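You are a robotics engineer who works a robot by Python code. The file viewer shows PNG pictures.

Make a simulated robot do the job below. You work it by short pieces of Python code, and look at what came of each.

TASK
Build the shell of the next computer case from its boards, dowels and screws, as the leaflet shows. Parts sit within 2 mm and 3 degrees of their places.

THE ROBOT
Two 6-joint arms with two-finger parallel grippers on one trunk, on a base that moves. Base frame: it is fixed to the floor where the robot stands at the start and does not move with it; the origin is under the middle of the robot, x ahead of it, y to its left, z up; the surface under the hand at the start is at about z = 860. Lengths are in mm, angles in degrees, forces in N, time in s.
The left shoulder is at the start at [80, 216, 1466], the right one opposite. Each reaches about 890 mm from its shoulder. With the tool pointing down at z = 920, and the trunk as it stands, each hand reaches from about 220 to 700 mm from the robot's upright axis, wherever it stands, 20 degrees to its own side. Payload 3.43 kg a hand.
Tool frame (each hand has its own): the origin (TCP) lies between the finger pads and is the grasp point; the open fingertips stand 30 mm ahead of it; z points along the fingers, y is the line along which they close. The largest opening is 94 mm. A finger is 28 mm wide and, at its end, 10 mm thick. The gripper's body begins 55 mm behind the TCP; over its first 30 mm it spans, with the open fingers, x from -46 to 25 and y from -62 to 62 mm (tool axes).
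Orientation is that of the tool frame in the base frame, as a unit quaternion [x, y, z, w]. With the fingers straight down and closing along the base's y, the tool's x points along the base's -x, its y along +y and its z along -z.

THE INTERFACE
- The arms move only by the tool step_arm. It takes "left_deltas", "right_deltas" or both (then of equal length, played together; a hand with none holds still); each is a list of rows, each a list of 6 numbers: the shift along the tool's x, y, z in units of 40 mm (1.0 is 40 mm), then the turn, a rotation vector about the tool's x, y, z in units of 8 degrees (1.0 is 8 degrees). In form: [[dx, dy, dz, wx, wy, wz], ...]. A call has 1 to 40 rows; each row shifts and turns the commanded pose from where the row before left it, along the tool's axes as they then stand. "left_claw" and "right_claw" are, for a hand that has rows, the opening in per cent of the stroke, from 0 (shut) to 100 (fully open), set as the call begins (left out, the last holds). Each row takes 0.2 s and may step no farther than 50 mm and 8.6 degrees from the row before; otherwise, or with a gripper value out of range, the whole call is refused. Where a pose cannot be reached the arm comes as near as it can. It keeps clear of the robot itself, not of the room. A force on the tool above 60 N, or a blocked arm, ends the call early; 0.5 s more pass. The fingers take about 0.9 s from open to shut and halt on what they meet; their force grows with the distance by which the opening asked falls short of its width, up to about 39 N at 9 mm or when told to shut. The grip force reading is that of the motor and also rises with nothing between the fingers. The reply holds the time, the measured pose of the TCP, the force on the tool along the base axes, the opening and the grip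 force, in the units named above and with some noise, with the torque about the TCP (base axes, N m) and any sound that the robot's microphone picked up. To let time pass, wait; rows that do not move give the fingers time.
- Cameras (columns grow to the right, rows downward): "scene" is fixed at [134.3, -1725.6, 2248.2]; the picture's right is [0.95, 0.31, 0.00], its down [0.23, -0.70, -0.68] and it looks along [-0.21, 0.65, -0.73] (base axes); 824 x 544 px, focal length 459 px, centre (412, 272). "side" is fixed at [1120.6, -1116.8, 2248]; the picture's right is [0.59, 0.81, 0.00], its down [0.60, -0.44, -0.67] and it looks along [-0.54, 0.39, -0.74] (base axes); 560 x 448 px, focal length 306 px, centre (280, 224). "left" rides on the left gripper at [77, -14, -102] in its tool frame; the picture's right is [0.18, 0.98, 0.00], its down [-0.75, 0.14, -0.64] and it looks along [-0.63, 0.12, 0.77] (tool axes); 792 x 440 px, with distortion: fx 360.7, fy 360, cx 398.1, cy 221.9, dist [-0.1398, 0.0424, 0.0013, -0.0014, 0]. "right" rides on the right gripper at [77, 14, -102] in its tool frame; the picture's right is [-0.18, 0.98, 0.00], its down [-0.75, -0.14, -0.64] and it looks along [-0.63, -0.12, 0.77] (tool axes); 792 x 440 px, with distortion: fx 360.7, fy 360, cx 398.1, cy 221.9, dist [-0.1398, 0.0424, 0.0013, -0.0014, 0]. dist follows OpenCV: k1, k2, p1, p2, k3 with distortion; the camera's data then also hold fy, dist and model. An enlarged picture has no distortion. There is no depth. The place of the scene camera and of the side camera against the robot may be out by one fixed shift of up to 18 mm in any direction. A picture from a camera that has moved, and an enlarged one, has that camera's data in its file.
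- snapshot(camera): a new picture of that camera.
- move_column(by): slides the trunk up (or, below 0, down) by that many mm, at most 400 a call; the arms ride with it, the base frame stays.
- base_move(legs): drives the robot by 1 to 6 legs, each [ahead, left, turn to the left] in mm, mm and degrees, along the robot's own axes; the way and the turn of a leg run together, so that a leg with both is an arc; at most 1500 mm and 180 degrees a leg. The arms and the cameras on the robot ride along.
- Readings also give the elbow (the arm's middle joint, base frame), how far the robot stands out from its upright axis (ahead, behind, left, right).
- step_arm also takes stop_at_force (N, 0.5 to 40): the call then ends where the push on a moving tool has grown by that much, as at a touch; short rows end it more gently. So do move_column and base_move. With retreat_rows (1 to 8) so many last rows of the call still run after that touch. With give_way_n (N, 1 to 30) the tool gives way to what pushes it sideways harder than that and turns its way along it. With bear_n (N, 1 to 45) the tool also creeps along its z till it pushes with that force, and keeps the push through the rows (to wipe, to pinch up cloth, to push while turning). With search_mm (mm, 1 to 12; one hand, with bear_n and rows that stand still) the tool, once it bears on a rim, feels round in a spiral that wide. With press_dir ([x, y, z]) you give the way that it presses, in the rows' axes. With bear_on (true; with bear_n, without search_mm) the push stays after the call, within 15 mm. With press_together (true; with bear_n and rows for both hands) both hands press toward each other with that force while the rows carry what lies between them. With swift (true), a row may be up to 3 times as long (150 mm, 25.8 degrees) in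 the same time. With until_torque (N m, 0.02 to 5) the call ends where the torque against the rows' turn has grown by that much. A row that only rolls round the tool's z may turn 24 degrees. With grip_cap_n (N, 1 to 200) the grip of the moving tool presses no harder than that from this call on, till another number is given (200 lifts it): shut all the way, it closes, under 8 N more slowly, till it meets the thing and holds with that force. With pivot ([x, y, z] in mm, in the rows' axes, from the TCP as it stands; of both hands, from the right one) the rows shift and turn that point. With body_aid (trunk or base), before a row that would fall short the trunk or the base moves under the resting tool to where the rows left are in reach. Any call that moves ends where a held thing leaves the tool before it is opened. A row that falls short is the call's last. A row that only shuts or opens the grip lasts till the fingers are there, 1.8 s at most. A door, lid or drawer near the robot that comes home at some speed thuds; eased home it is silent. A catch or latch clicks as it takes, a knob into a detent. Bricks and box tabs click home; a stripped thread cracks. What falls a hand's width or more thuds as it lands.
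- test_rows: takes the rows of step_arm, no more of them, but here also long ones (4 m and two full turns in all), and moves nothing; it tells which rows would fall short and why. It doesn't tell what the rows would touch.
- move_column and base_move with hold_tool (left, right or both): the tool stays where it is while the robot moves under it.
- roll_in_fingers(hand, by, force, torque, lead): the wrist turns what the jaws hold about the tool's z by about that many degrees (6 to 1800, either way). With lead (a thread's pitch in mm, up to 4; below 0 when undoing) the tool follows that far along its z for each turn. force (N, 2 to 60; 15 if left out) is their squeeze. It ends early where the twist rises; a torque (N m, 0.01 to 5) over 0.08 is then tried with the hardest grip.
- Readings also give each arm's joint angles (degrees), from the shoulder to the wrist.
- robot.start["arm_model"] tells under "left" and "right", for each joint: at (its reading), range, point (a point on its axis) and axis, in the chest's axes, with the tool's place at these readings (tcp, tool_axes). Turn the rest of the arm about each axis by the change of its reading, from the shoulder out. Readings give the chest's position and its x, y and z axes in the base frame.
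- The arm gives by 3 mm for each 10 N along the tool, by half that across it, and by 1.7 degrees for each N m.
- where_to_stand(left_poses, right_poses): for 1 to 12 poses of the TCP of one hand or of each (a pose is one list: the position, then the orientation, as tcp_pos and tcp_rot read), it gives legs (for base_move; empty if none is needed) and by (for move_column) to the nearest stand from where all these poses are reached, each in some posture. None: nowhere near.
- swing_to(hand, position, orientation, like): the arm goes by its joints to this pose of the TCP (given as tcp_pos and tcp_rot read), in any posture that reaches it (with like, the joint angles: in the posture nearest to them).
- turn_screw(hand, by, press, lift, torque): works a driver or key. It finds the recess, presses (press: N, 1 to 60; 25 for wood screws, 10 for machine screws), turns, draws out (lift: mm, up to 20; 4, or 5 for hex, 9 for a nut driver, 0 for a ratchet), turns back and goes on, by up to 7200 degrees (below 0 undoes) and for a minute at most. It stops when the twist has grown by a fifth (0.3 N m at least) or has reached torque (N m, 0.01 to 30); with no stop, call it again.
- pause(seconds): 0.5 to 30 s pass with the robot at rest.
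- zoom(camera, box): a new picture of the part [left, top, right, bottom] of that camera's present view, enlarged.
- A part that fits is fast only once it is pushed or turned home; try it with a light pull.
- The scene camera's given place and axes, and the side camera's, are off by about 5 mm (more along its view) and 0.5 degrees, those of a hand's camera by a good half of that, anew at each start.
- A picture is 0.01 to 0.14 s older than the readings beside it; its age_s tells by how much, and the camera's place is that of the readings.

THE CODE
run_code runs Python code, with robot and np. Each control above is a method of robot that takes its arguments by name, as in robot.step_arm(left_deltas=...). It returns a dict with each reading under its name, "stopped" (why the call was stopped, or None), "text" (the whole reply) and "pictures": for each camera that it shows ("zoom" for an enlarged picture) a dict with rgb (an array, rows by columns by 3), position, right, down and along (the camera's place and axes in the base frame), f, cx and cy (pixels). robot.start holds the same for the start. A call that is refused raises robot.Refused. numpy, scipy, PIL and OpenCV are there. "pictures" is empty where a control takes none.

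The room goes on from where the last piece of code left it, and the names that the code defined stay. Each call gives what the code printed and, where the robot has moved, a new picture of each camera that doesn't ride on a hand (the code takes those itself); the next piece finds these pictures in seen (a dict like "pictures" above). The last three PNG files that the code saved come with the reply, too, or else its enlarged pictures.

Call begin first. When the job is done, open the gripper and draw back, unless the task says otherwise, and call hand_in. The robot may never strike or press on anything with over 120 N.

Request:
begin()

```text
The code runs in /workdir/runs/start0.
t: 0.0
left_tcp_pos: [454.7, 307.4, 999.5]
left_tcp_rot: [0.0, 1.0, 0.0, 0.0]
left_wrist_force: [0.4, -0.7, -0.1]
left_wrist_torque: [0.02, -0.02, 0.0]
left_width: 93.8
left_grasp_force: 0.0
left_joint angles: [13.7, 7.0, 0.0, 106.8, 0.0, -113.8, -13.7]
left_elbow: [159.5, 236.4, 1113.0]
right_tcp_pos: [588.4, -158.1, 999.7]
right_tcp_rot: [0.0, 1.0, 0.0, 0.001]
right_wrist_force: [1.4, -0.2, 0.1]
right_wrist_torque: [0.0, 0.02, 0.0]
right_width: 94.4
right_grasp_force: 0.0
right_joint angles: [-6.4, 26.7, 0.0, 78.3, 0.0, -104.9, 6.4]
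right_elbow: [275.5, -196.1, 1160.2]
trunk travel left (down, up): [-798.0, 42.0]
robot x, y, heading: [2.1, -1.2, 0.1]
stands out: [635.0, 332.0, 369.0, 304.0]
chest position: [-0.1, 0.7, 1466.4]
chest axes: [[1.0, 0.0, -0.0002], [0.0, 1.0, 0.0], [0.0002, 0.0, 1.0]]
at 0 s; pictures: scene, side
```

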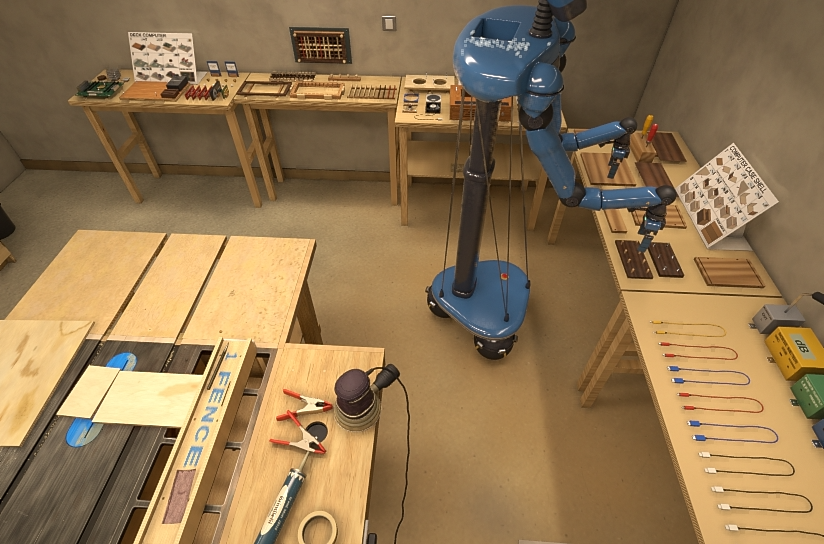

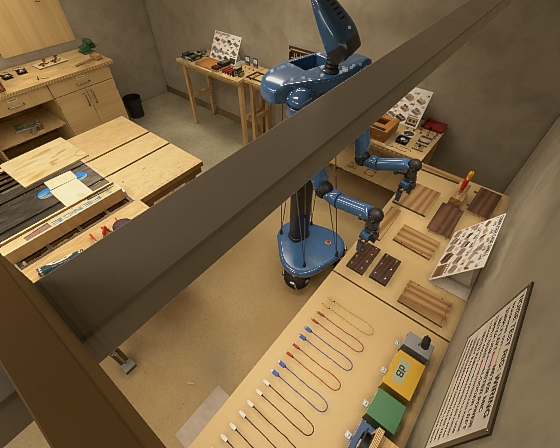

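```python
from PIL import Image
import os
def save(p,name):
    Image.fromarray(np.asarray(p['rgb']).astype(np.uint8)).save(name)
r=robot.zoom(camera='scene',box=[670,135,790,255]); 
print(r.keys()); print(r['text'])
p=r['pictures']['zoom']; print(p['rgb'].shape); save(p,'a.png')
r=robot.zoom(camera='scene',box=[570,105,790,305]); save(r['pictures']['zoom'],'b.png')
r=robot.zoom(camera='side',box=[330,160,520,340]); save(r['pictures']['zoom'],'c.png')
print(robot.start.keys()); print(robot.start['arm_model'])
```

```text
dict_keys(['stopped', 'text', '4.53 times; it has an f, cx and cy of its own', 'pictures'])
4.53 times; it has an f, cx and cy of its own
(544, 824, 3)
dict_keys(['stopped', 'text', 't', 'left_tcp_pos', 'left_tcp_rot', 'left_wrist_force', 'left_wrist_torque', 'left_width', 'left_grasp_force', 'left_joint angles', 'left_elbow', 'right_tcp_pos', 'right_tcp_rot', 'right_wrist_force', 'right_wrist_torque', 'right_width', 'right_grasp_force', 'right_joint angles', 'right_elbow', 'trunk travel left (down, up)', 'robot x, y, heading', 'stands out', 'chest position', 'chest axes', 'pictures', 'arm_model'])
{'left': {'at': [13.69, 6.96, 0.0, 106.81, 0.0, -113.77, -13.69], 'range': [[-107.0, 107.0], [-66.0, 124.0], [0.0, 0.0], [2.0, 147.0], [-164.0, 164.0], [-115.0, 115.0], [-172.0, 172.0]], 'point': [[79.6, 215.6, 102.1], [79.6, 215.6, 0.2], [92.5, 218.7, -107.7], [158.1, 234.7, -355.0], [262.9, 260.2, -347.9], [454.9, 307.0, -260.8], [454.9, 307.0, -330.8]], 'axis': [[-0.0002, 0.0, 1.0], [0.2367, -0.9716, 0.0], [0.0, 0.0, 0.0], [0.2367, -0.9716, 0.0], [-0.8891, -0.2166, -0.4032], [0.2368, -0.9716, 0.0], [-0.0002, -0.0001, 1.0]], 'slides': [False, False, False, False, False, False, False], 'tcp': [455.0, 307.0, -465.8], 'tool_axes': [[-1.0, 0.0, -0.0002], [0.0,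 1.0, 0.0001], [0.0002, 0.0001, -1.0]]}, 'right': {'at': [-6.39, 26.67, 0.0, 78.26, 0.0, -104.93, 6.38], 'range': [[-107.0, 107.0], [-66.0, 124.0], [0.0, 0.0], [2.0, 147.0], [-164.0, 164.0], [-115.0, 115.0], [-172.0, 172.0]], 'point': [[79.6, -215.7, 102.1], [79.6, -215.7, 0.2], [128.2, -210.2, -96.9], [274.3, -193.9, -307.0], [381.3, -181.9, -316.5], [588.7, -158.7, -260.8], [588.7, -158.7, -330.8]], 'axis': [[0.0002, 0.0, -1.0], [0.1112, -0.9938, 0.0], [0.0, 0.0, 0.0], [0.1112, -0.9938, 0.0], [0.9602, 0.1075, 0.2579], [0.1112, -0.9938, 0.0], [0.0002, 0.0, -1.0]], 'slides': [False, False, False, False, False, False, False], 'tcp': [588.7, -158.7, -465.8], 'tool_axes': [[-1.0, 0.0, -0.0002], [0.0, 1.0, 0.0], [0.0002, 0.0, -1.0]]}}
at 0 s; pictures: a.png, b.png, c.png
```

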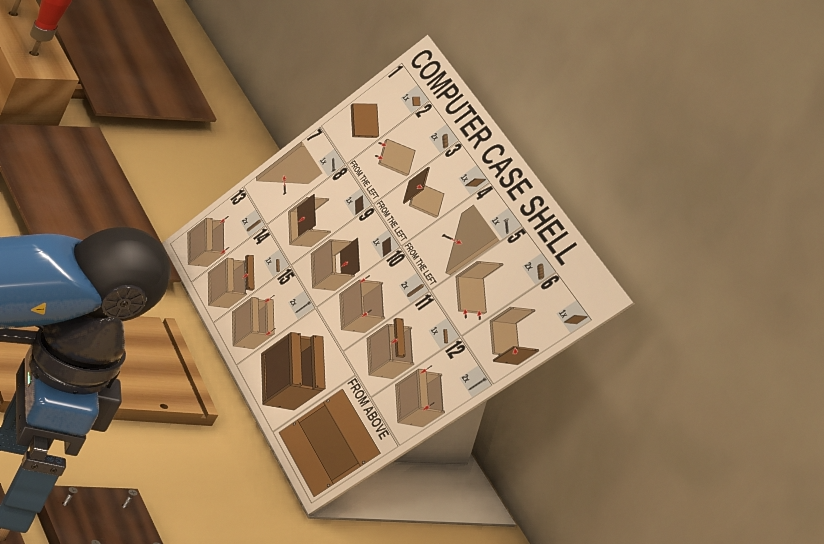

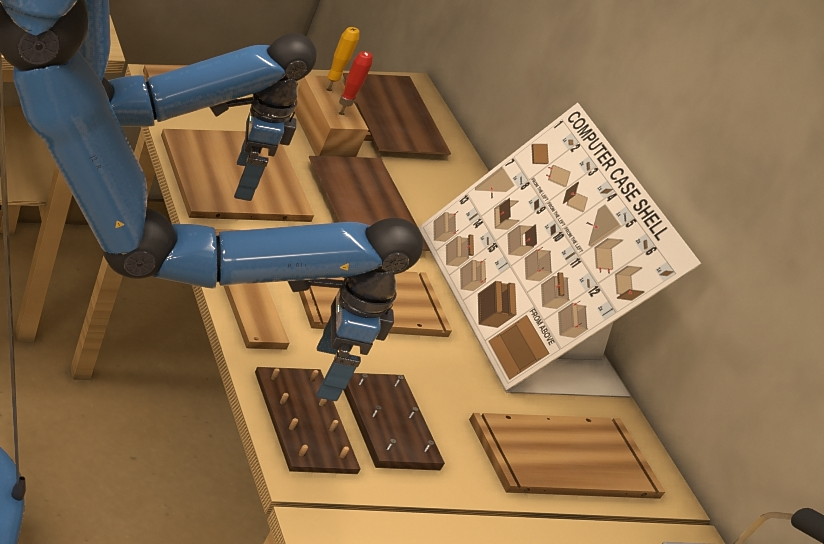

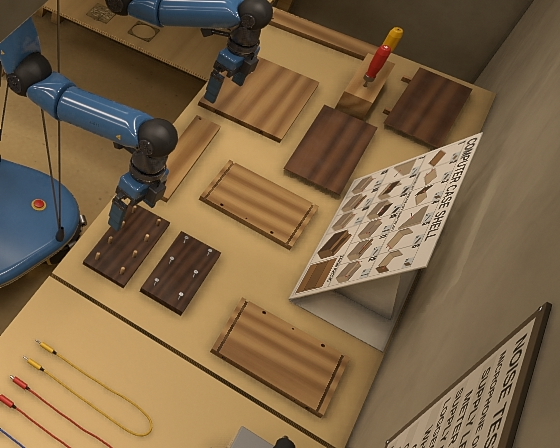

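```python
r=robot.snapshot(camera='left'); pl=r['pictures']['left']; save(pl,'a.png'); print({k:v for k,v in pl.items() if k!='rgb'})
r=robot.snapshot(camera='right'); pr=r['pictures']['right']; save(pr,'b.png'); print({k:v for k,v in pr.items() if k!='rgb'})
print(r['text'])
print({k:{kk:vv for kk,vv in v.items() if kk!='rgb'} for k,v in robot.start['pictures'].items()})
import inspect
print([m for m in dir(robot) if not m.startswith('_')])
```

```text
{'position': array([ 376.9,  292.2, 1102. ]), 'right': array([-1.847e-01,  9.828e-01,  9.000e-04]), 'down': array([0.7539, 0.1412, 0.6417]), 'along': array([ 0.6305,  0.1192, -0.767 ]), 'f': 360.7, 'cx': 398.1, 'cy': 221.9, 'fy': 360.0, 'dist': array([-0.1398,  0.0424,  0.0013, -0.0014,  0.    ]), 'model': 'radial', 'age_s': 0.047}
{'position': array([ 511.9, -144.8, 1101.6]), 'right': array([ 1.837e-01,  9.830e-01, -9.000e-04]), 'down': array([ 0.7542, -0.1403,  0.6415]), 'along': array([ 0.6304, -0.1185, -0.7671]), 'f': 360.7, 'cx': 398.1, 'cy': 221.9, 'fy': 360.0, 'dist': array([-0.1398,  0.0424,  0.0013, -0.0014,  0.    ]), 'model': 'radial', 'age_s': 0.047}
taken
{'scene': {'position': array([  134.3, -1725.6,  2248.2]), 'right': array([0.9512, 0.3085, 0.    ]), 'down': array([ 0.226 , -0.697 , -0.6806]), 'along': array([-0.2099,  0.6474, -0.7327]), 'f': 458.7, 'cx': 412.0, 'cy': 272.0, 'age_s': 0.058}, 'right': {'position': array([ 511.9, -144.8, 1101.6]), 'right': array([ 1.837e-01,  9.830e-01, -9.000e-04]), 'down': array([ 0.7542, -0.1403,  0.6415]), 'along': array([ 0.6304, -0.1185, -0.7671]), 'f': 360.7, 'cx': 398.1, 'cy': 221.9, 'fy': 360.0, 'dist': array([-0.1398,  0.0424,  0.0013, -0.0014,  0.    ]), 'model': 'radial', 'age_s': 0.047}, 'left': {'position': array([ 376.9,  292.2, 1102. ]), 'right': array([-1.847e-01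,  9.828e-01,  9.000e-04]), 'down': array([0.7539, 0.1412, 0.6417]), 'along': array([ 0.6305,  0.1192, -0.767 ]), 'f': 360.7, 'cx': 398.1, 'cy': 221.9, 'fy': 360.0, 'dist': array([-0.1398,  0.0424,  0.0013, -0.0014,  0.    ]), 'model': 'radial', 'age_s': 0.047}, 'side': {'position': array([ 1120.6, -1116.8,  2248. ]), 'right': array([0.5859, 0.8104, 0.    ]), 'down': array([ 0.6033, -0.4362, -0.6676]), 'along': array([-0.541 ,  0.3912, -0.7445]), 'f': 305.9, 'cx': 280.0, 'cy': 224.0, 'age_s': 0.056}}
['Refused', 'start']
at 0 s; pictures: a.png, b.png
```

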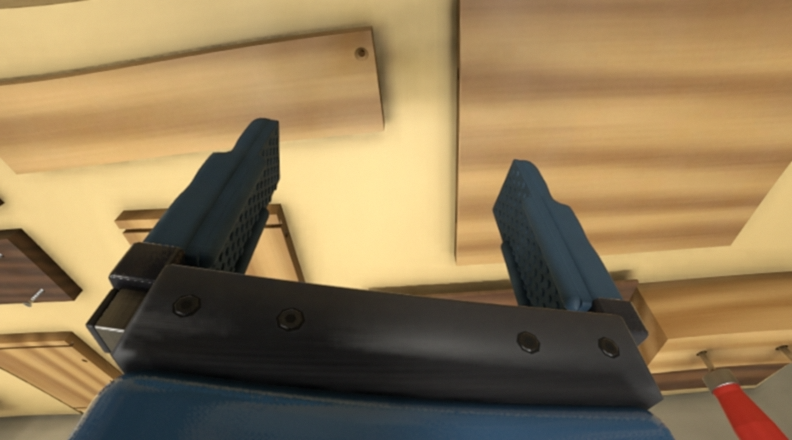

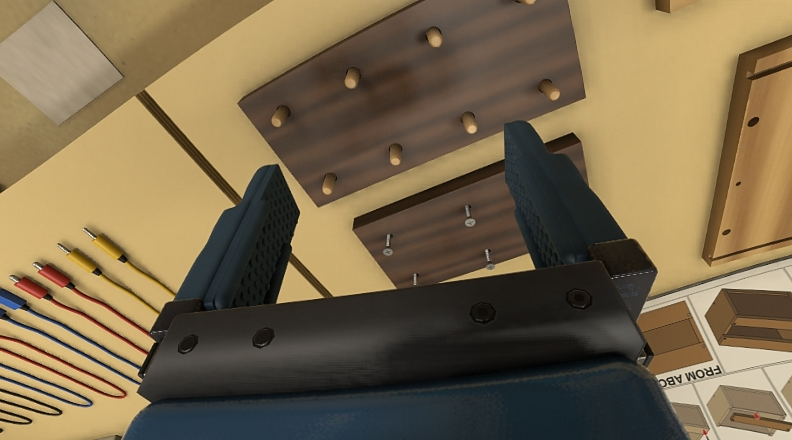

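```python
import cv2, time
from scipy.spatial.transform import Rotation as Rot
np.set_printoptions(precision=2,suppress=True,linewidth=150)
S={}
def upd(r):
    for k,v in r.items():
        if k not in('pictures','text'): S[k]=v
    return r
upd(robot.start)
def pos(h): return np.array(S[h+'_tcp_pos'],float)
def rot(h): return Rot.from_quat(S[h+'_tcp_rot']).as_matrix()
def ray(p,u,v):
    if 'dist' in p and p.get('dist') is not None:
        K=np.array([[p['f'],0,p['cx']],[0,p.get('fy',p['f']),p['cy']],[0,0,1.]])
        xy=cv2.undistortPointsIter(np.array([[[u,v]]],float),K,np.array(p['dist'],float),None,None,(cv2.TERM_CRITERIA_COUNT|cv2.TERM_CRITERIA_EPS,50,1e-9))[0,0]
    else: xy=[(u-p['cx'])/p['f'],(v-p['cy'])/p['f']]
    d=xy[0]*np.array(p['right'])+xy[1]*np.array(p['down'])+np.array(p['along'])
    return np.array(p['position'],float),d/np.linalg.norm(d)
def onz(p,u,v,z):
    o,d=ray(p,u,v); return o+d*(z-o[2])/d[2]
def onplane(p,u,v,pt,n):
    o,d=ray(p,u,v); n=np.array(n,float); return o+d*((np.array(pt)-o)@n)/(d@n)
def tri(obs):
    A=np.zeros((3,3));b=np.zeros(3);rs=[]
    for p,u,v in obs:
        o,d=ray(p,u,v);M=np.eye(3)-np.outer(d,d);A+=M;b+=M@o;rs.append((o,M))
    x=np.linalg.solve(A,b)
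    return x,[round(float(np.linalg.norm(M@(x-o))),2) for o,M in rs]
def proj(p,X):
    X=np.atleast_2d(np.array(X,float))-np.array(p['position'])
    c=np.stack([X@np.array(p['right']),X@np.array(p['down']),X@np.array(p['along'])],1)
    x=c[:,0]/c[:,2];y=c[:,1]/c[:,2]
    if 'dist' in p and p.get('dist') is not None:
        k1,k2,p1,p2,k3=p['dist'];r2=x*x+y*y;s=1+k1*r2+k2*r2*r2+k3*r2**3
        x,y=x*s+2*p1*x*y+p2*(r2+2*x*x),y*s+p1*(r2+2*y*y)+2*p2*x*y
    return np.stack([p['cx']+p['f']*x,p['cy']+p.get('fy',p['f'])*y],1)
def snap(c): return robot.snapshot(camera=c)['pictures'][c]
def zoom(c,box): return robot.zoom(camera=c,box=[int(round(b)) for b in box])['pictures']['zoom']
sc=robot.start['pictures']['scene']; sd=robot.start['pictures']['side']
zs=zoom('scene',[570,105,790,305]); zd=zoom('side',[330,160,520,340])
for n,a,b in [('leaf TL',(578,103),(481,133)),('leaf TR',(701,264),(426,266)),('leaf BR',(508,391),(290,298)),('side2 corner',(665,495),(323,413)),('dowel tray',(288,469),(83,263)),('bigboard',(313,217),(281,138))]:
    print(n,tri([(zs,*a),(zd,*b)]))
print(onz(zs,423,226,865))
```

```text
leaf TL (array([ 924.48,  401.29, 1160.01]), [2.07, 2.07])
leaf TR (array([1034.21,   19.65, 1151.74]), [0.85, 0.85])
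leaf BR (array([893.88, -14.9 , 895.08]), [1.49, 1.49])
side2 corner (array([1081.98, -178.89,  899.15]), [4.34, 4.34])
dowel tray (array([ 574.61, -285.84,  882.84]), [3.56, 3.56])
bigboard (array([604.68, 339.37, 908.7 ]), [0.69, 0.69])
[810.45 441.15 865.  ]
at 0 s; pictures: 007_zoom.png, 008_zoom.png
```

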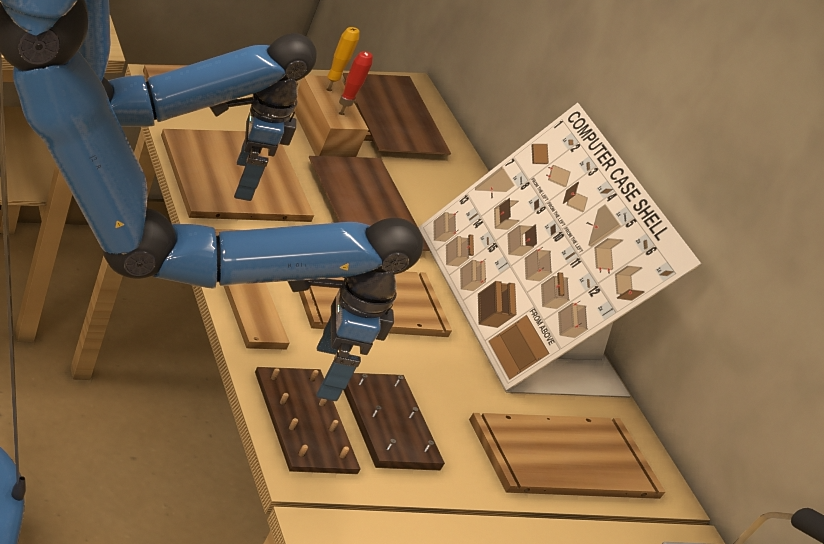

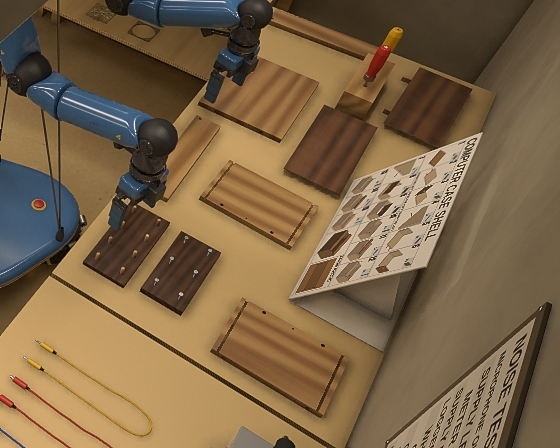

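```python
def mkrows(p0,R0,p1,R1,step=30,astep=6,n=None):
    p0=np.array(p0,float);p1=np.array(p1,float)
    rv=Rot.from_matrix(R0.T@R1).as_rotvec()
    if n is None: n=max(1,int(np.ceil(max(np.linalg.norm(p1-p0)/step,np.degrees(np.linalg.norm(rv))/astep))))
    rows=[];R=R0.copy()
    for i in range(n):
        d=R.T@(p1-p0)/n
        rows.append([float(x) for x in list(d/40)+list(np.degrees(rv)/n/8)])
        R=R@Rot.from_rotvec(rv/n).as_matrix()
    return rows
def st(h):
    return f"{h} p={pos(h)} z={rot(h)[:,2].round(3)} y={rot(h)[:,1].round(3)} F={np.array(S[h+'_wrist_force'])} T={np.array(S[h+'_wrist_torque'])} w={S[h+'_width']} g={S[h+'_grasp_force']} J={np.array(S[h+'_joint angles'])[[0,1,3,4,5,6]]}"
def extra(r):
    # lines of the reply that are not plain readings
    out=[]
    for l in r['text'].split('\n'):
        k=l.split(':')[0]
        if k in ('t','trunk travel left (down, up)','robot x, y, heading','stands out','chest position','chest axes') or k.startswith('left_') or k.startswith('right_'): continue
        out.append(l)
    return ' | '.join(out)
def step(h,rows,claw=None,quiet=False,**kw):
    a={h+'_deltas':rows}
    if claw is not None: a[h+'_claw']=claw
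    r=upd(robot.step_arm(**a,**kw))
    e=extra(r)
    if (r['stopped'] or e) and not quiet: print('  >>',r['stopped'],e)
    return r
def test(h,p,R):
    rows=mkrows(pos(h),rot(h),p,R,step=45,astep=8)
    if len(rows)>40: rows=mkrows(pos(h),rot(h),p,R,n=40)
    r=robot.test_rows(**{h+'_deltas':rows}); return r['text']
def goto(h,p,R=None,claw=None,step_mm=30,astep=6,**kw):
    if R is None: R=rot(h)
    rows=mkrows(pos(h),rot(h),p,R,step_mm,astep)
    r=None
    for i in range(0,len(rows),40):
        r=step(h,rows[i:i+40],claw,**kw)
        if r['stopped']: break
    return r
def Rzy(z,y):
    z=np.array(z,float);z/=np.linalg.norm(z);y=np.array(y,float);y=y-z*(y@z);y/=np.linalg.norm(y)
    return np.stack([np.cross(y,z),y,z],1)
def Rz(a): return Rot.from_euler('z',a,degrees=True).as_matrix()
def Rax(ax,a): 
    ax=np.array(ax,float); return Rot.from_rotvec(ax/np.linalg.norm(ax)*np.radians(a)).as_matrix()
D0=np.array([[-1,0,0],[0,1,0],[0,0,-1.]])
def down(a=0): return Rz(a)@D0
Rt=Rz(25)@Rax([0,1,0],-40)@D0
print(Rt)
print(test('right',[640,60,1230],Rt))
```

```text
[[-0.69 -0.42  0.58]
 [-0.32  0.91  0.27]
 [-0.64  0.   -0.77]]
every row is in reach
at 0 s; pictures: scene, side
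```

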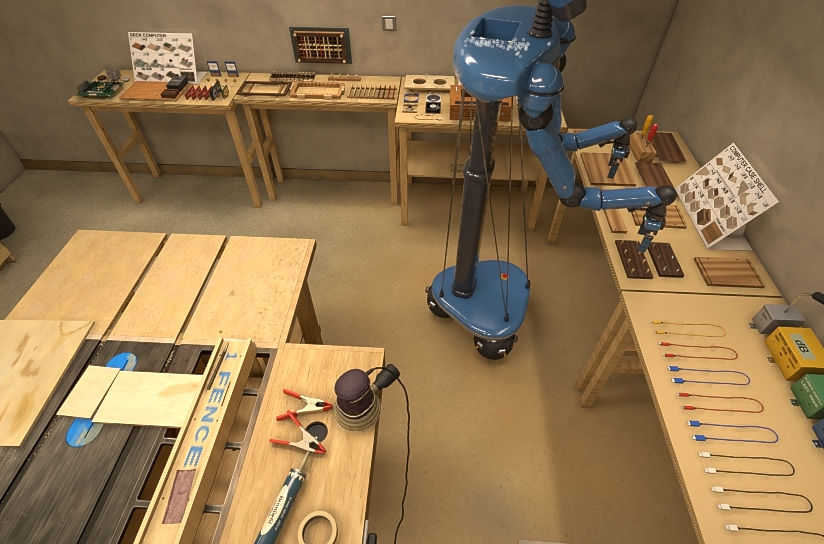

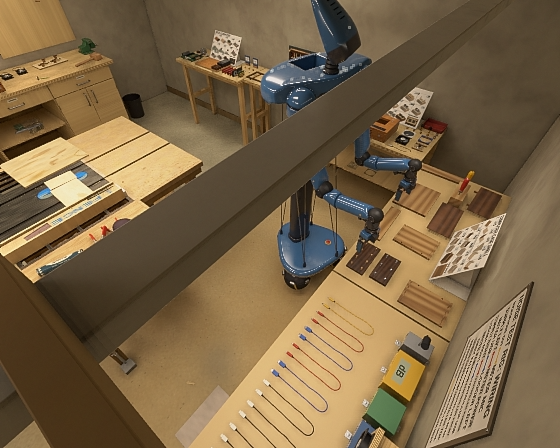

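```python
goto('right',[590,-120,1100]); 
goto('right',[640,60,1230],Rt); print(st('right'))
p=snap('right'); save(p,'a.png')
```

```text
>> None right hand out of reach, approached as far as the arm can: row 3 (row 3: joint 5 at its end (1 is at the shoulder); short by 9.0 mm and 0.0 degrees) | right joints allow a turn about the tool's z of: [160.0, -180.0]
  >> None right joints allow a turn about the tool's z of: [170.0, -170.0]
right p=[ 637.9   62.7 1226.4] z=[ 0.58  0.27 -0.77] y=[-0.42  0.91 -0.  ] F=[ 0.6  0.1 -0.1] T=[0.01 0.02 0.01] w=94.4 g=0.1 J=[-26.8  34.8  99.3  -1.3 -94.    1.3]
at 3 s; pictures: scene, side, a.png
```

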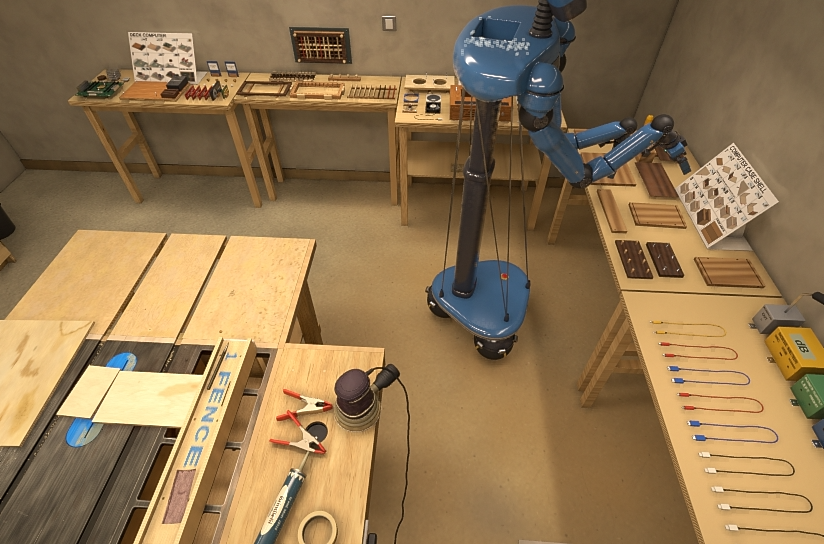

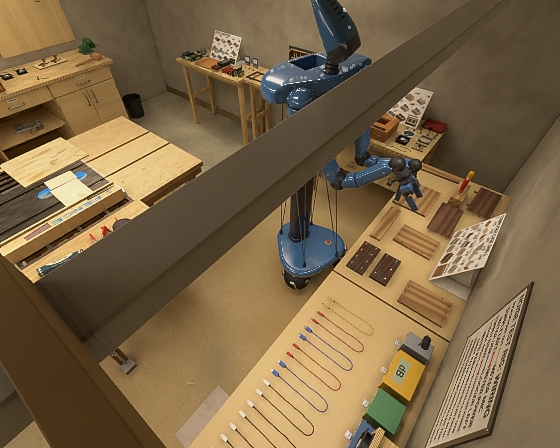

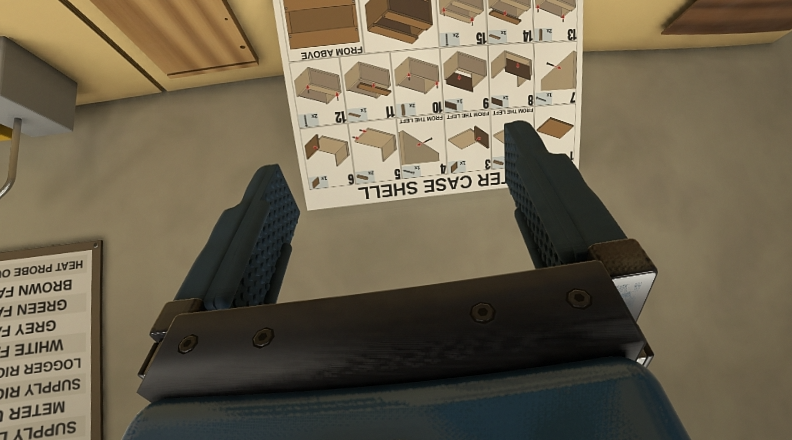

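```python
Rt=Rz(30)@Rax([0,1,0],-34)@D0
goto('right',[670,85,1170],Rt); print(st('right'))
p=snap('right'); save(p,'a.png')
```

```text
>> None right joints allow a turn about the tool's z of: [170.0, -160.0]
right p=[ 670.9   80.5 1172.9] z=[ 0.48  0.28 -0.83] y=[-0.5   0.87  0.  ] F=[ 0.2  1.1 -0.7] T=[ 0.    0.02 -0.01] w=94.4 g=0.0 J=[-25.9  39.1  82.3   2.4 -87.6  -3.5]
at 5 s; pictures: scene, side, a.png
```

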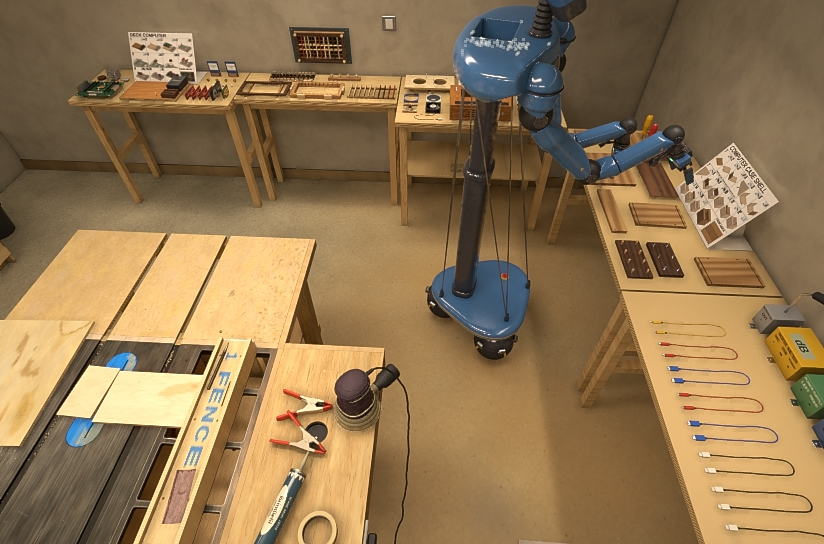

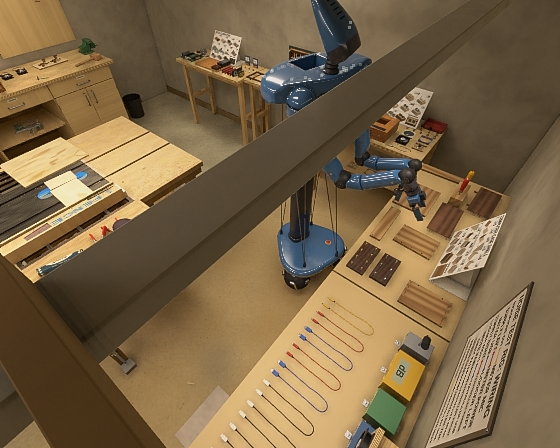

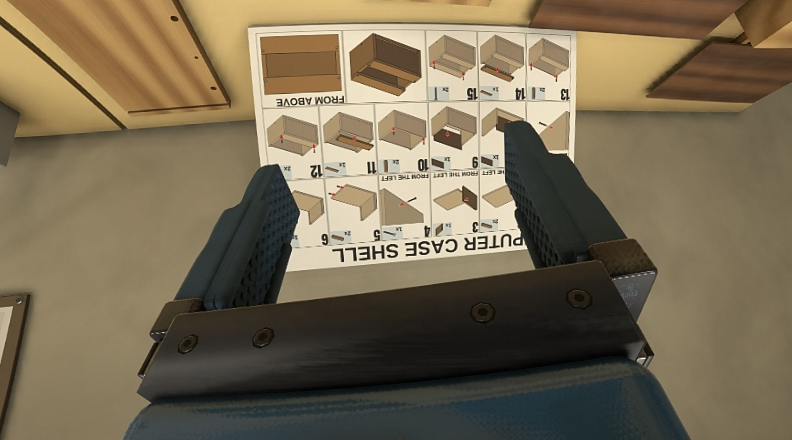

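```python
def zsave(c,box,name,flip=True):
    z=zoom(c,box); a=np.asarray(z['rgb']).astype(np.uint8)
    if flip: a=a[::-1,::-1]
    Image.fromarray(a).save(name); return z
zsave('right',[420,22,585,112],'a.png');zsave('right',[250,22,430,112],'b.png');zsave('right',[255,95,430,185],'c.png')
```

```text
at 5 s; pictures: a.png, b.png, c.png
```

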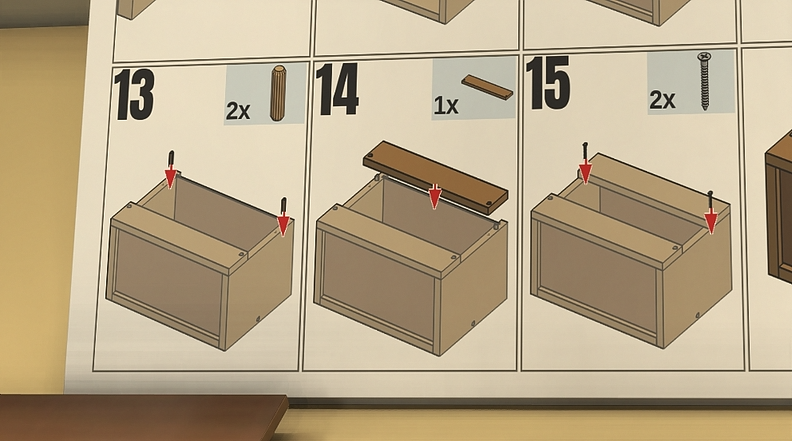

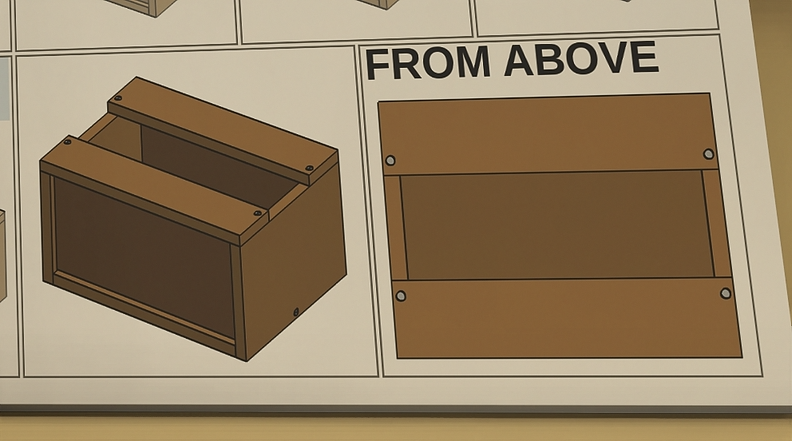

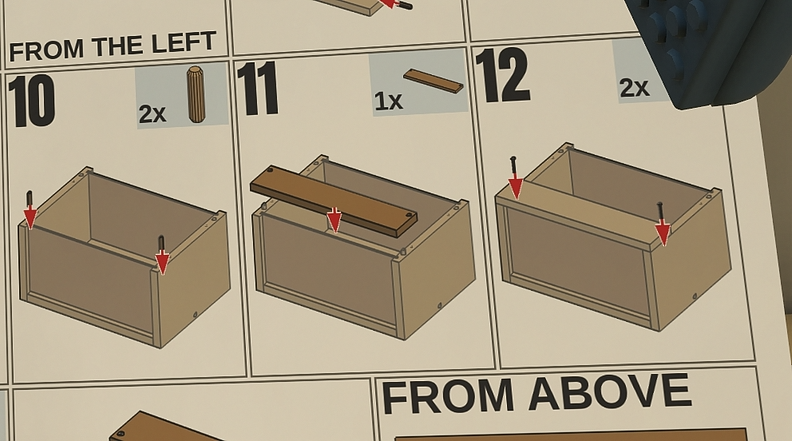

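```python
Rt=Rz(32)@Rax([0,1,0],-52)@D0
goto('right',[700,110,1170],Rt); print(st('right'))
p=snap('right'); save(p,'a.png')
```

```text
>> None right joints allow a turn about the tool's z of: [170.0, -160.0]
right p=[ 700.6  111.7 1167.9] z=[ 0.67  0.42 -0.61] y=[-0.53  0.85  0.  ] F=[ 0.6 -0.3  0.2] T=[-0.02  0.04  0.02] w=94.4 g=0.0 J=[-26.4  35.   80.7   5.  -63.9  -5.6]
at 6 s; pictures: scene, side, a.png
```

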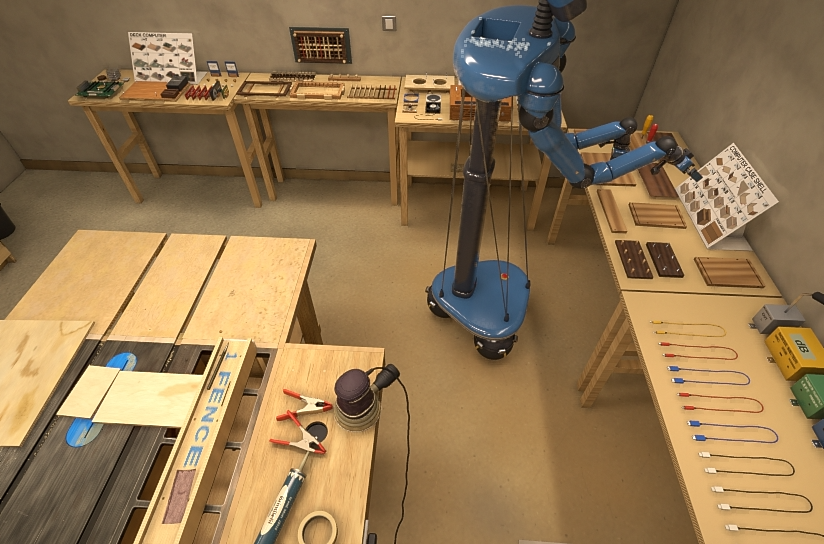

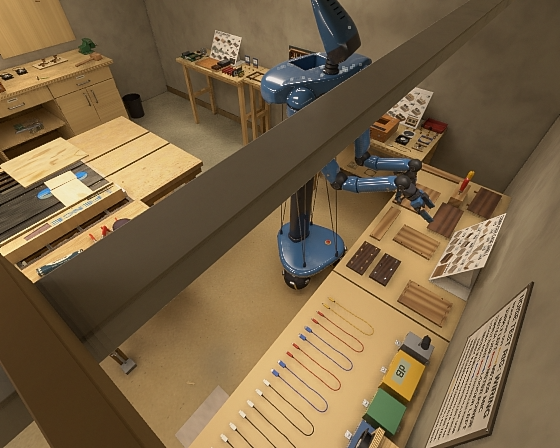

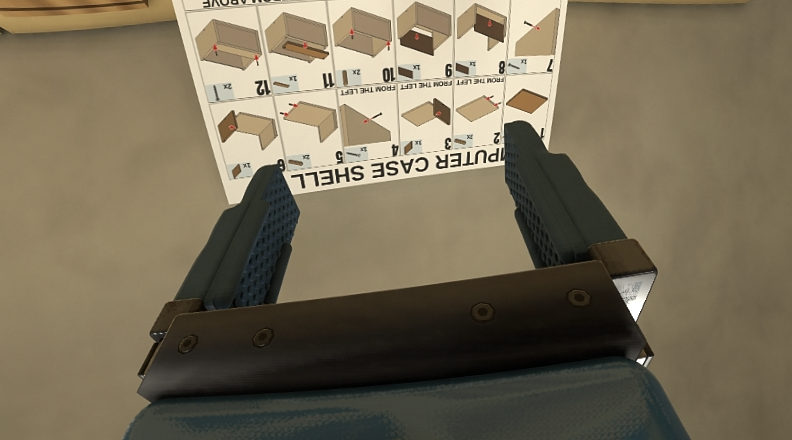

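```python
zsave('right',[395,70,560,162],'a.png');zsave('right',[210,85,400,190],'b.png');zsave('right',[392,0,565,92],'c.png')
```

```text
at 6 s; pictures: a.png, b.png, c.png
```

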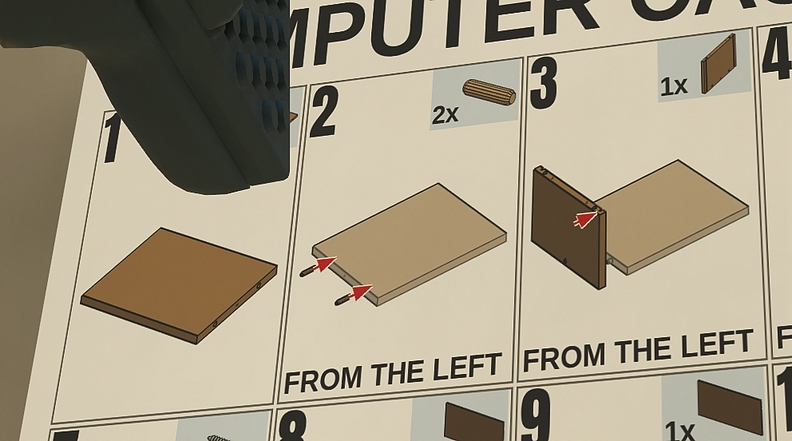

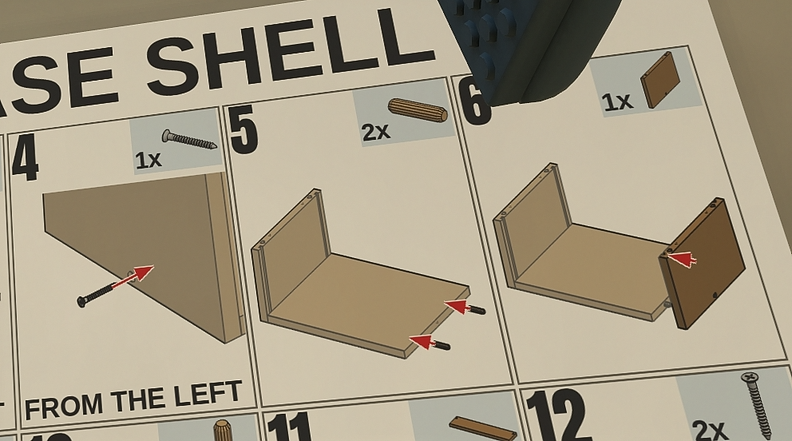

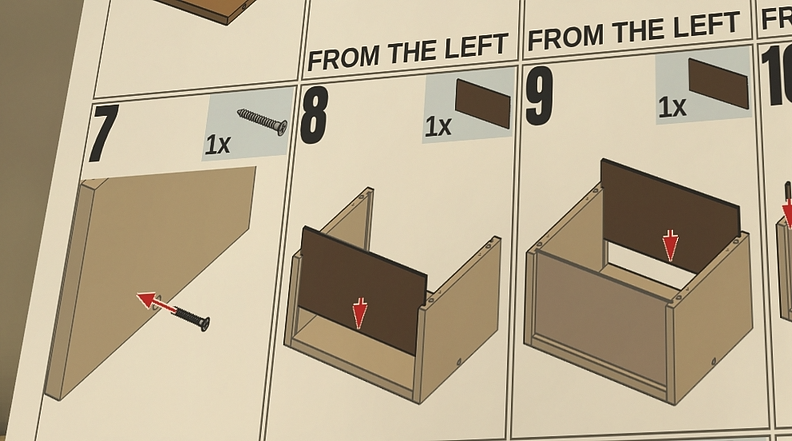

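```python
P={}
goto('right',[640,60,1170],Rz(25)@Rax([0,1,0],-25)@D0,quiet=True)
goto('right',[640,40,1080],Rz(25)@Rax([0,1,0],-8)@D0); print(st('right'))
P['r1']=snap('right'); save(P['r1'],'a.png')
goto('left',[470,480,1080],Rz(10)@Rax([0,1,0],-22)@D0); print(st('left'))
P['l1']=snap('left'); save(P['l1'],'b.png')
```

```text
>> None right joints allow a turn about the tool's z of: [170.0, -170.0]
right p=[ 641.2   39.9 1080.2] z=[ 0.12  0.06 -0.99] y=[-0.42  0.91  0.  ] F=[ 0.3 -0.5  0.8] T=[0.02 0.01 0.02] w=94.4 g=0.0 J=[-24.4  42.9  64.1   0.3 -99.3  -0.7]
  >> None left joints allow a turn about the tool's z of: [140.0, -190.0]
left p=[ 468.5  481.3 1079.6] z=[ 0.37  0.06 -0.93] y=[-0.17  0.98 -0.01] F=[ 0.4  0.1 -0.7] T=[-0.01  0.    0.01] w=93.8 g=0.1 J=[  38.9   13.2  111.2   11.1 -104.6  -24.3]
at 11 s; pictures: scene, side, a.png, b.png
```

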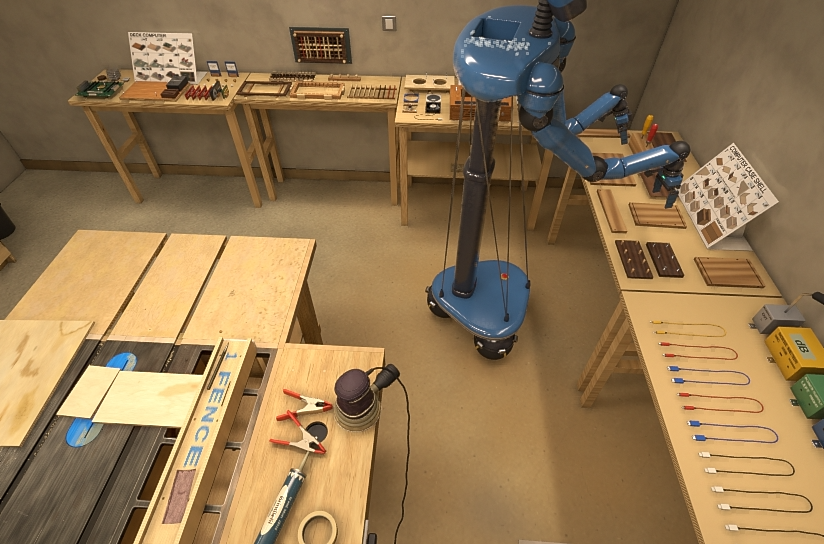

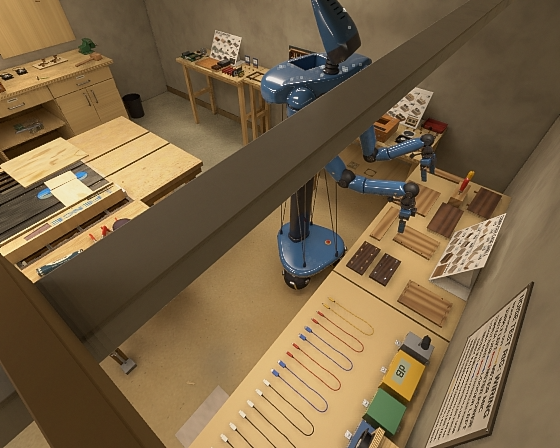

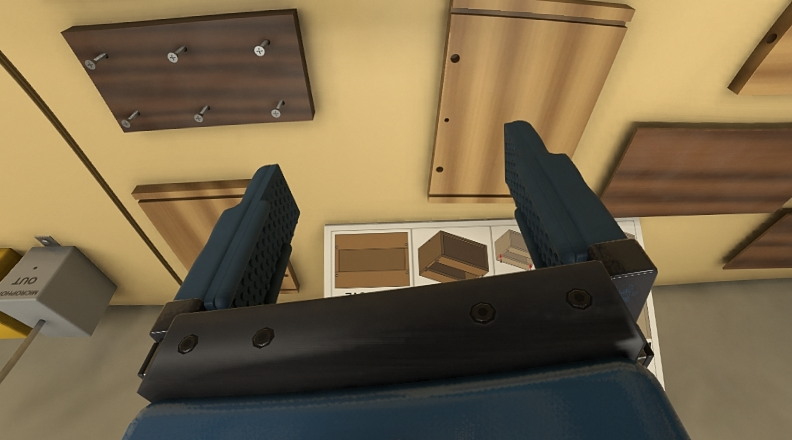

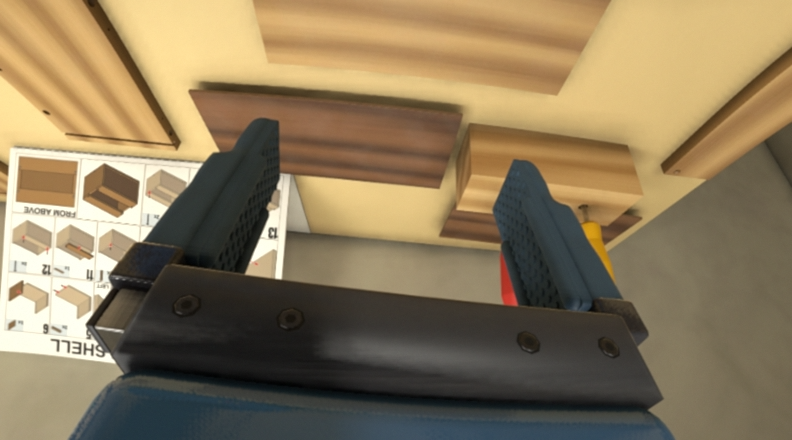

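```python
from PIL import ImageDraw
def ortho(p,c,w,h,s,z,ang=0,grid=50,name=None,lab=True):
    # image up = direction 'ang' (deg from +x), image left = +90deg ; c centre in base xy; s px/mm
    f=np.array([np.cos(np.radians(ang)),np.sin(np.radians(ang))]); l=np.array([-f[1],f[0]])
    W,H=int(w*s),int(h*s)
    uu,vv=np.meshgrid(np.arange(W),np.arange(H))
    XY=np.array(c)[None,None,:2]+(-(uu-W/2)/s)[...,None]*l+(-(vv-H/2)/s)[...,None]*f
    X=np.concatenate([XY,np.full((H,W,1),z)],2).reshape(-1,3)
    px=proj(p,X).reshape(H,W,2).astype(np.float32)
    d=(X-np.array(p['position'])); dd=d@np.array(p['along']); bad=((dd<0.45*np.linalg.norm(d,axis=1))).reshape(H,W)
    px[bad]=-10
    im=cv2.remap(np.asarray(p['rgb']).astype(np.uint8),px[...,0],px[...,1],cv2.INTER_CUBIC)
    I=Image.fromarray(im)
    if grid:
        dr=ImageDraw.Draw(I); cf=np.array(c)[:2]@f; cl=np.array(c)[:2]@l
        for a in np.arange(np.ceil((cf-h/2)/grid)*grid,cf+h/2,grid):
            v=H/2-(a-cf)*s; dr.text((2,v-5),f'{a:.0f}',fill=(0,0,255))
            for b in np.arange(np.ceil((cl-w/2)/grid)*grid,cl+w/2,grid):
                u=W/2-(b-cl)*s; dr.line([u-2,v,u+2,v],fill=(0,0,255)); dr.line([u,v-2,u,v+2],fill=(0,0,255))
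        for b in np.arange(np.ceil((cl-w/2)/grid)*grid,cl+w/2,grid):
            u=W/2-(b-cl)*s; dr.text((u-10,2),f'{b:.0f}',fill=(0,0,255))
    if name: I.save(name)
    return I
goto('right',[520,-300,1150],Rz(0)@Rax([0,1,0],-30)@D0,quiet=True)
goto('left',[350,480,1150],Rz(30)@Rax([0,1,0],-35)@D0,quiet=True)
zs=zoom('scene',[570,115,790,300]); zd=zoom('side',[330,160,520,340])
ortho(zs,[650,250],1400,800,0.9,880,18,name='a.png')
ortho(zd,[650,250],1400,800,0.9,880,18,name='b.png')
print(st('left'),st('right'))
```

```text
left p=[ 350.4  476.5 1152.9] z=[ 0.49  0.29 -0.82] y=[-0.5   0.86  0.  ] F=[0.6 0.1 0.3] T=[-0.01  0.03  0.01] w=93.8 g=0.1 J=[  50.1   -1.2  140.9   11.5 -106.   -13.5] right p=[ 519.4 -300.8 1149.7] z=[ 0.5   0.   -0.87] y=[-0.  1. -0.] F=[0.3 0.5 0. ] T=[-0.01 -0.01  0.01] w=94.4 g=0.1 J=[  14.1   10.8  126.8    7.4 -108.1   -9.9]
at 15 s; pictures: scene, side, a.png, b.png
```

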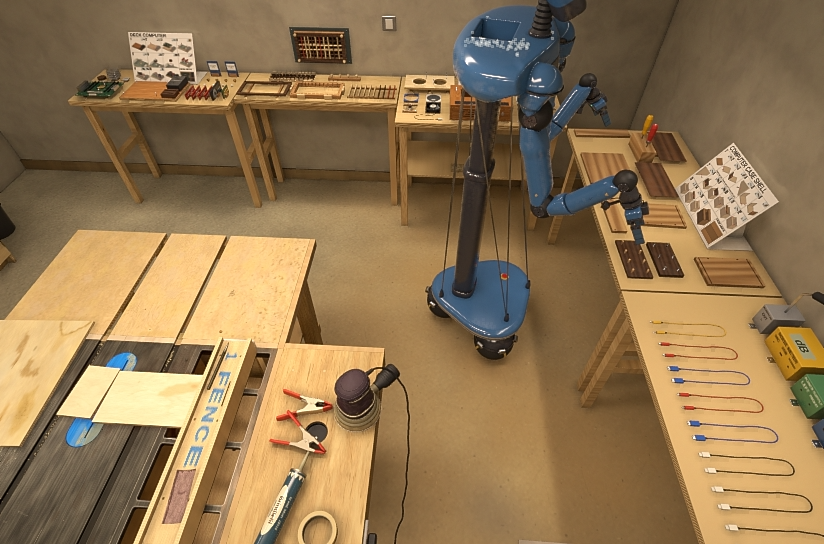

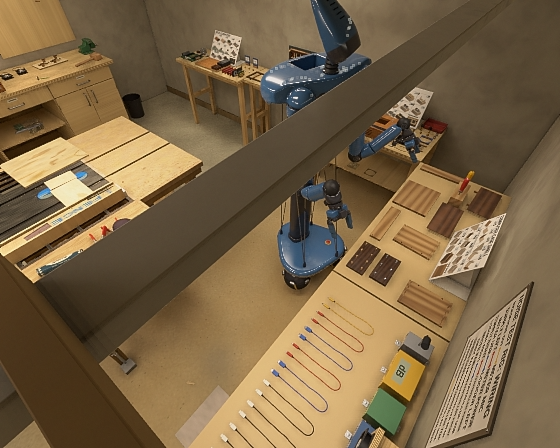

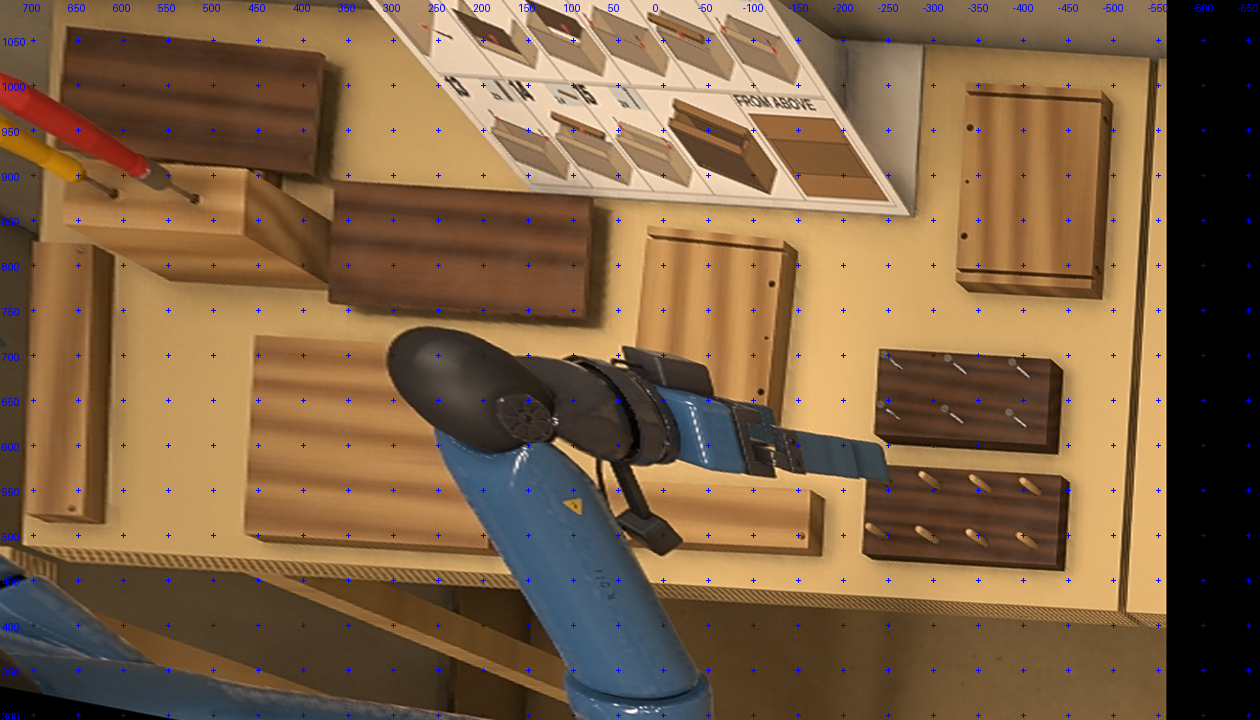

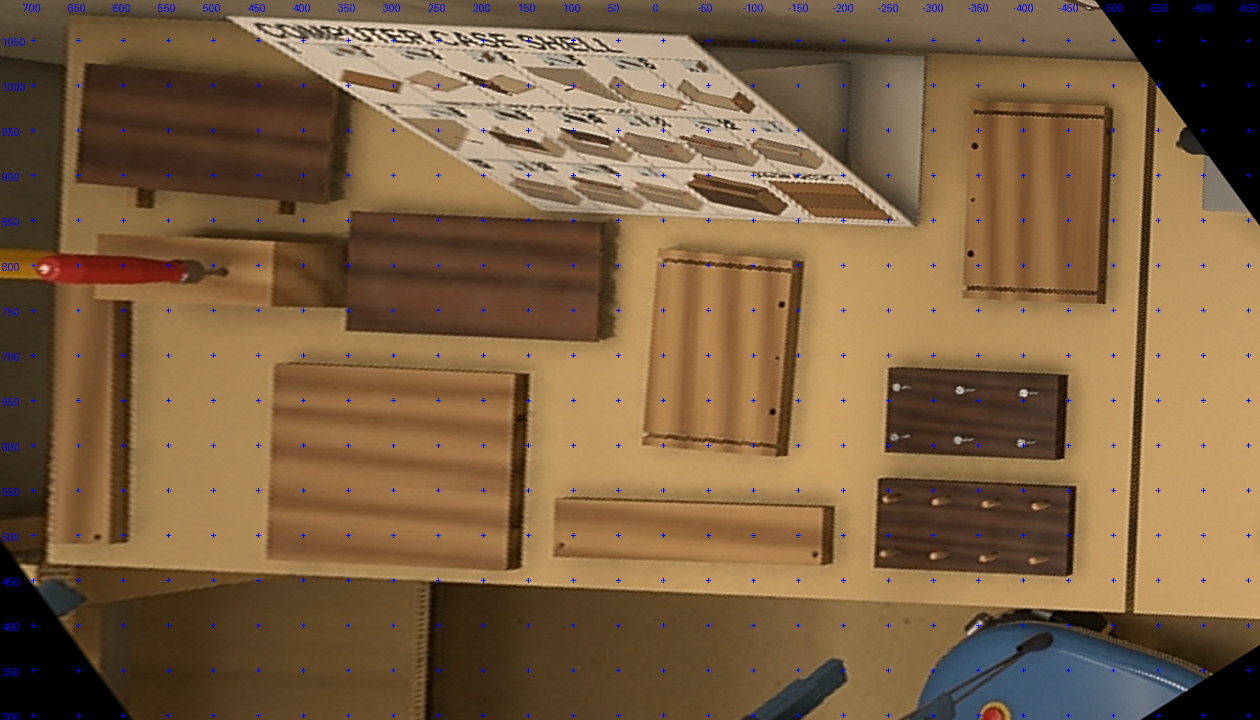

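```python
from scipy.optimize import least_squares
AM=robot.start['arm_model']
JI=[0,1,3,4,5,6]
def fk(h,q):
    m=AM[h]; R=np.eye(3); t=np.zeros(3); pts=[]
    for k,i in enumerate(JI):
        a=np.array(m['axis'][i]); a=a/np.linalg.norm(a); p=np.array(m['point'][i])
        pts.append(R@p+t)
        Ri=Rot.from_rotvec(a*np.radians(q[k]-m['at'][i])).as_matrix()
        t=t+R@(p-Ri@p); R=R@Ri
    return R@np.array(m['tcp'])+t, R@np.array(m['tool_axes']).T, pts
def chest(): return np.array(S['chest position']),np.array(S['chest axes']).T
def curq(h): return np.array(S[h+'_joint angles'])[JI]
for h in('left','right'):
    c,C=chest(); p,R,_=fk(h,curq(h)); print(C@p+c-pos(h),np.degrees(Rot.from_matrix((C@R).T@rot(h)).magnitude()))
zsave('scene',[685,245,775,300],'a.png',False);zsave('scene',[570,120,700,205],'b.png',False);zsave('side',[440,165,510,225],'c.png',False)
```

```text
[-0.09  0.4   0.35] 0.09325555667898575
[-0.93  0.62 -0.41] 0.19828757425068386
at 15 s; pictures: a.png, b.png, c.png
```

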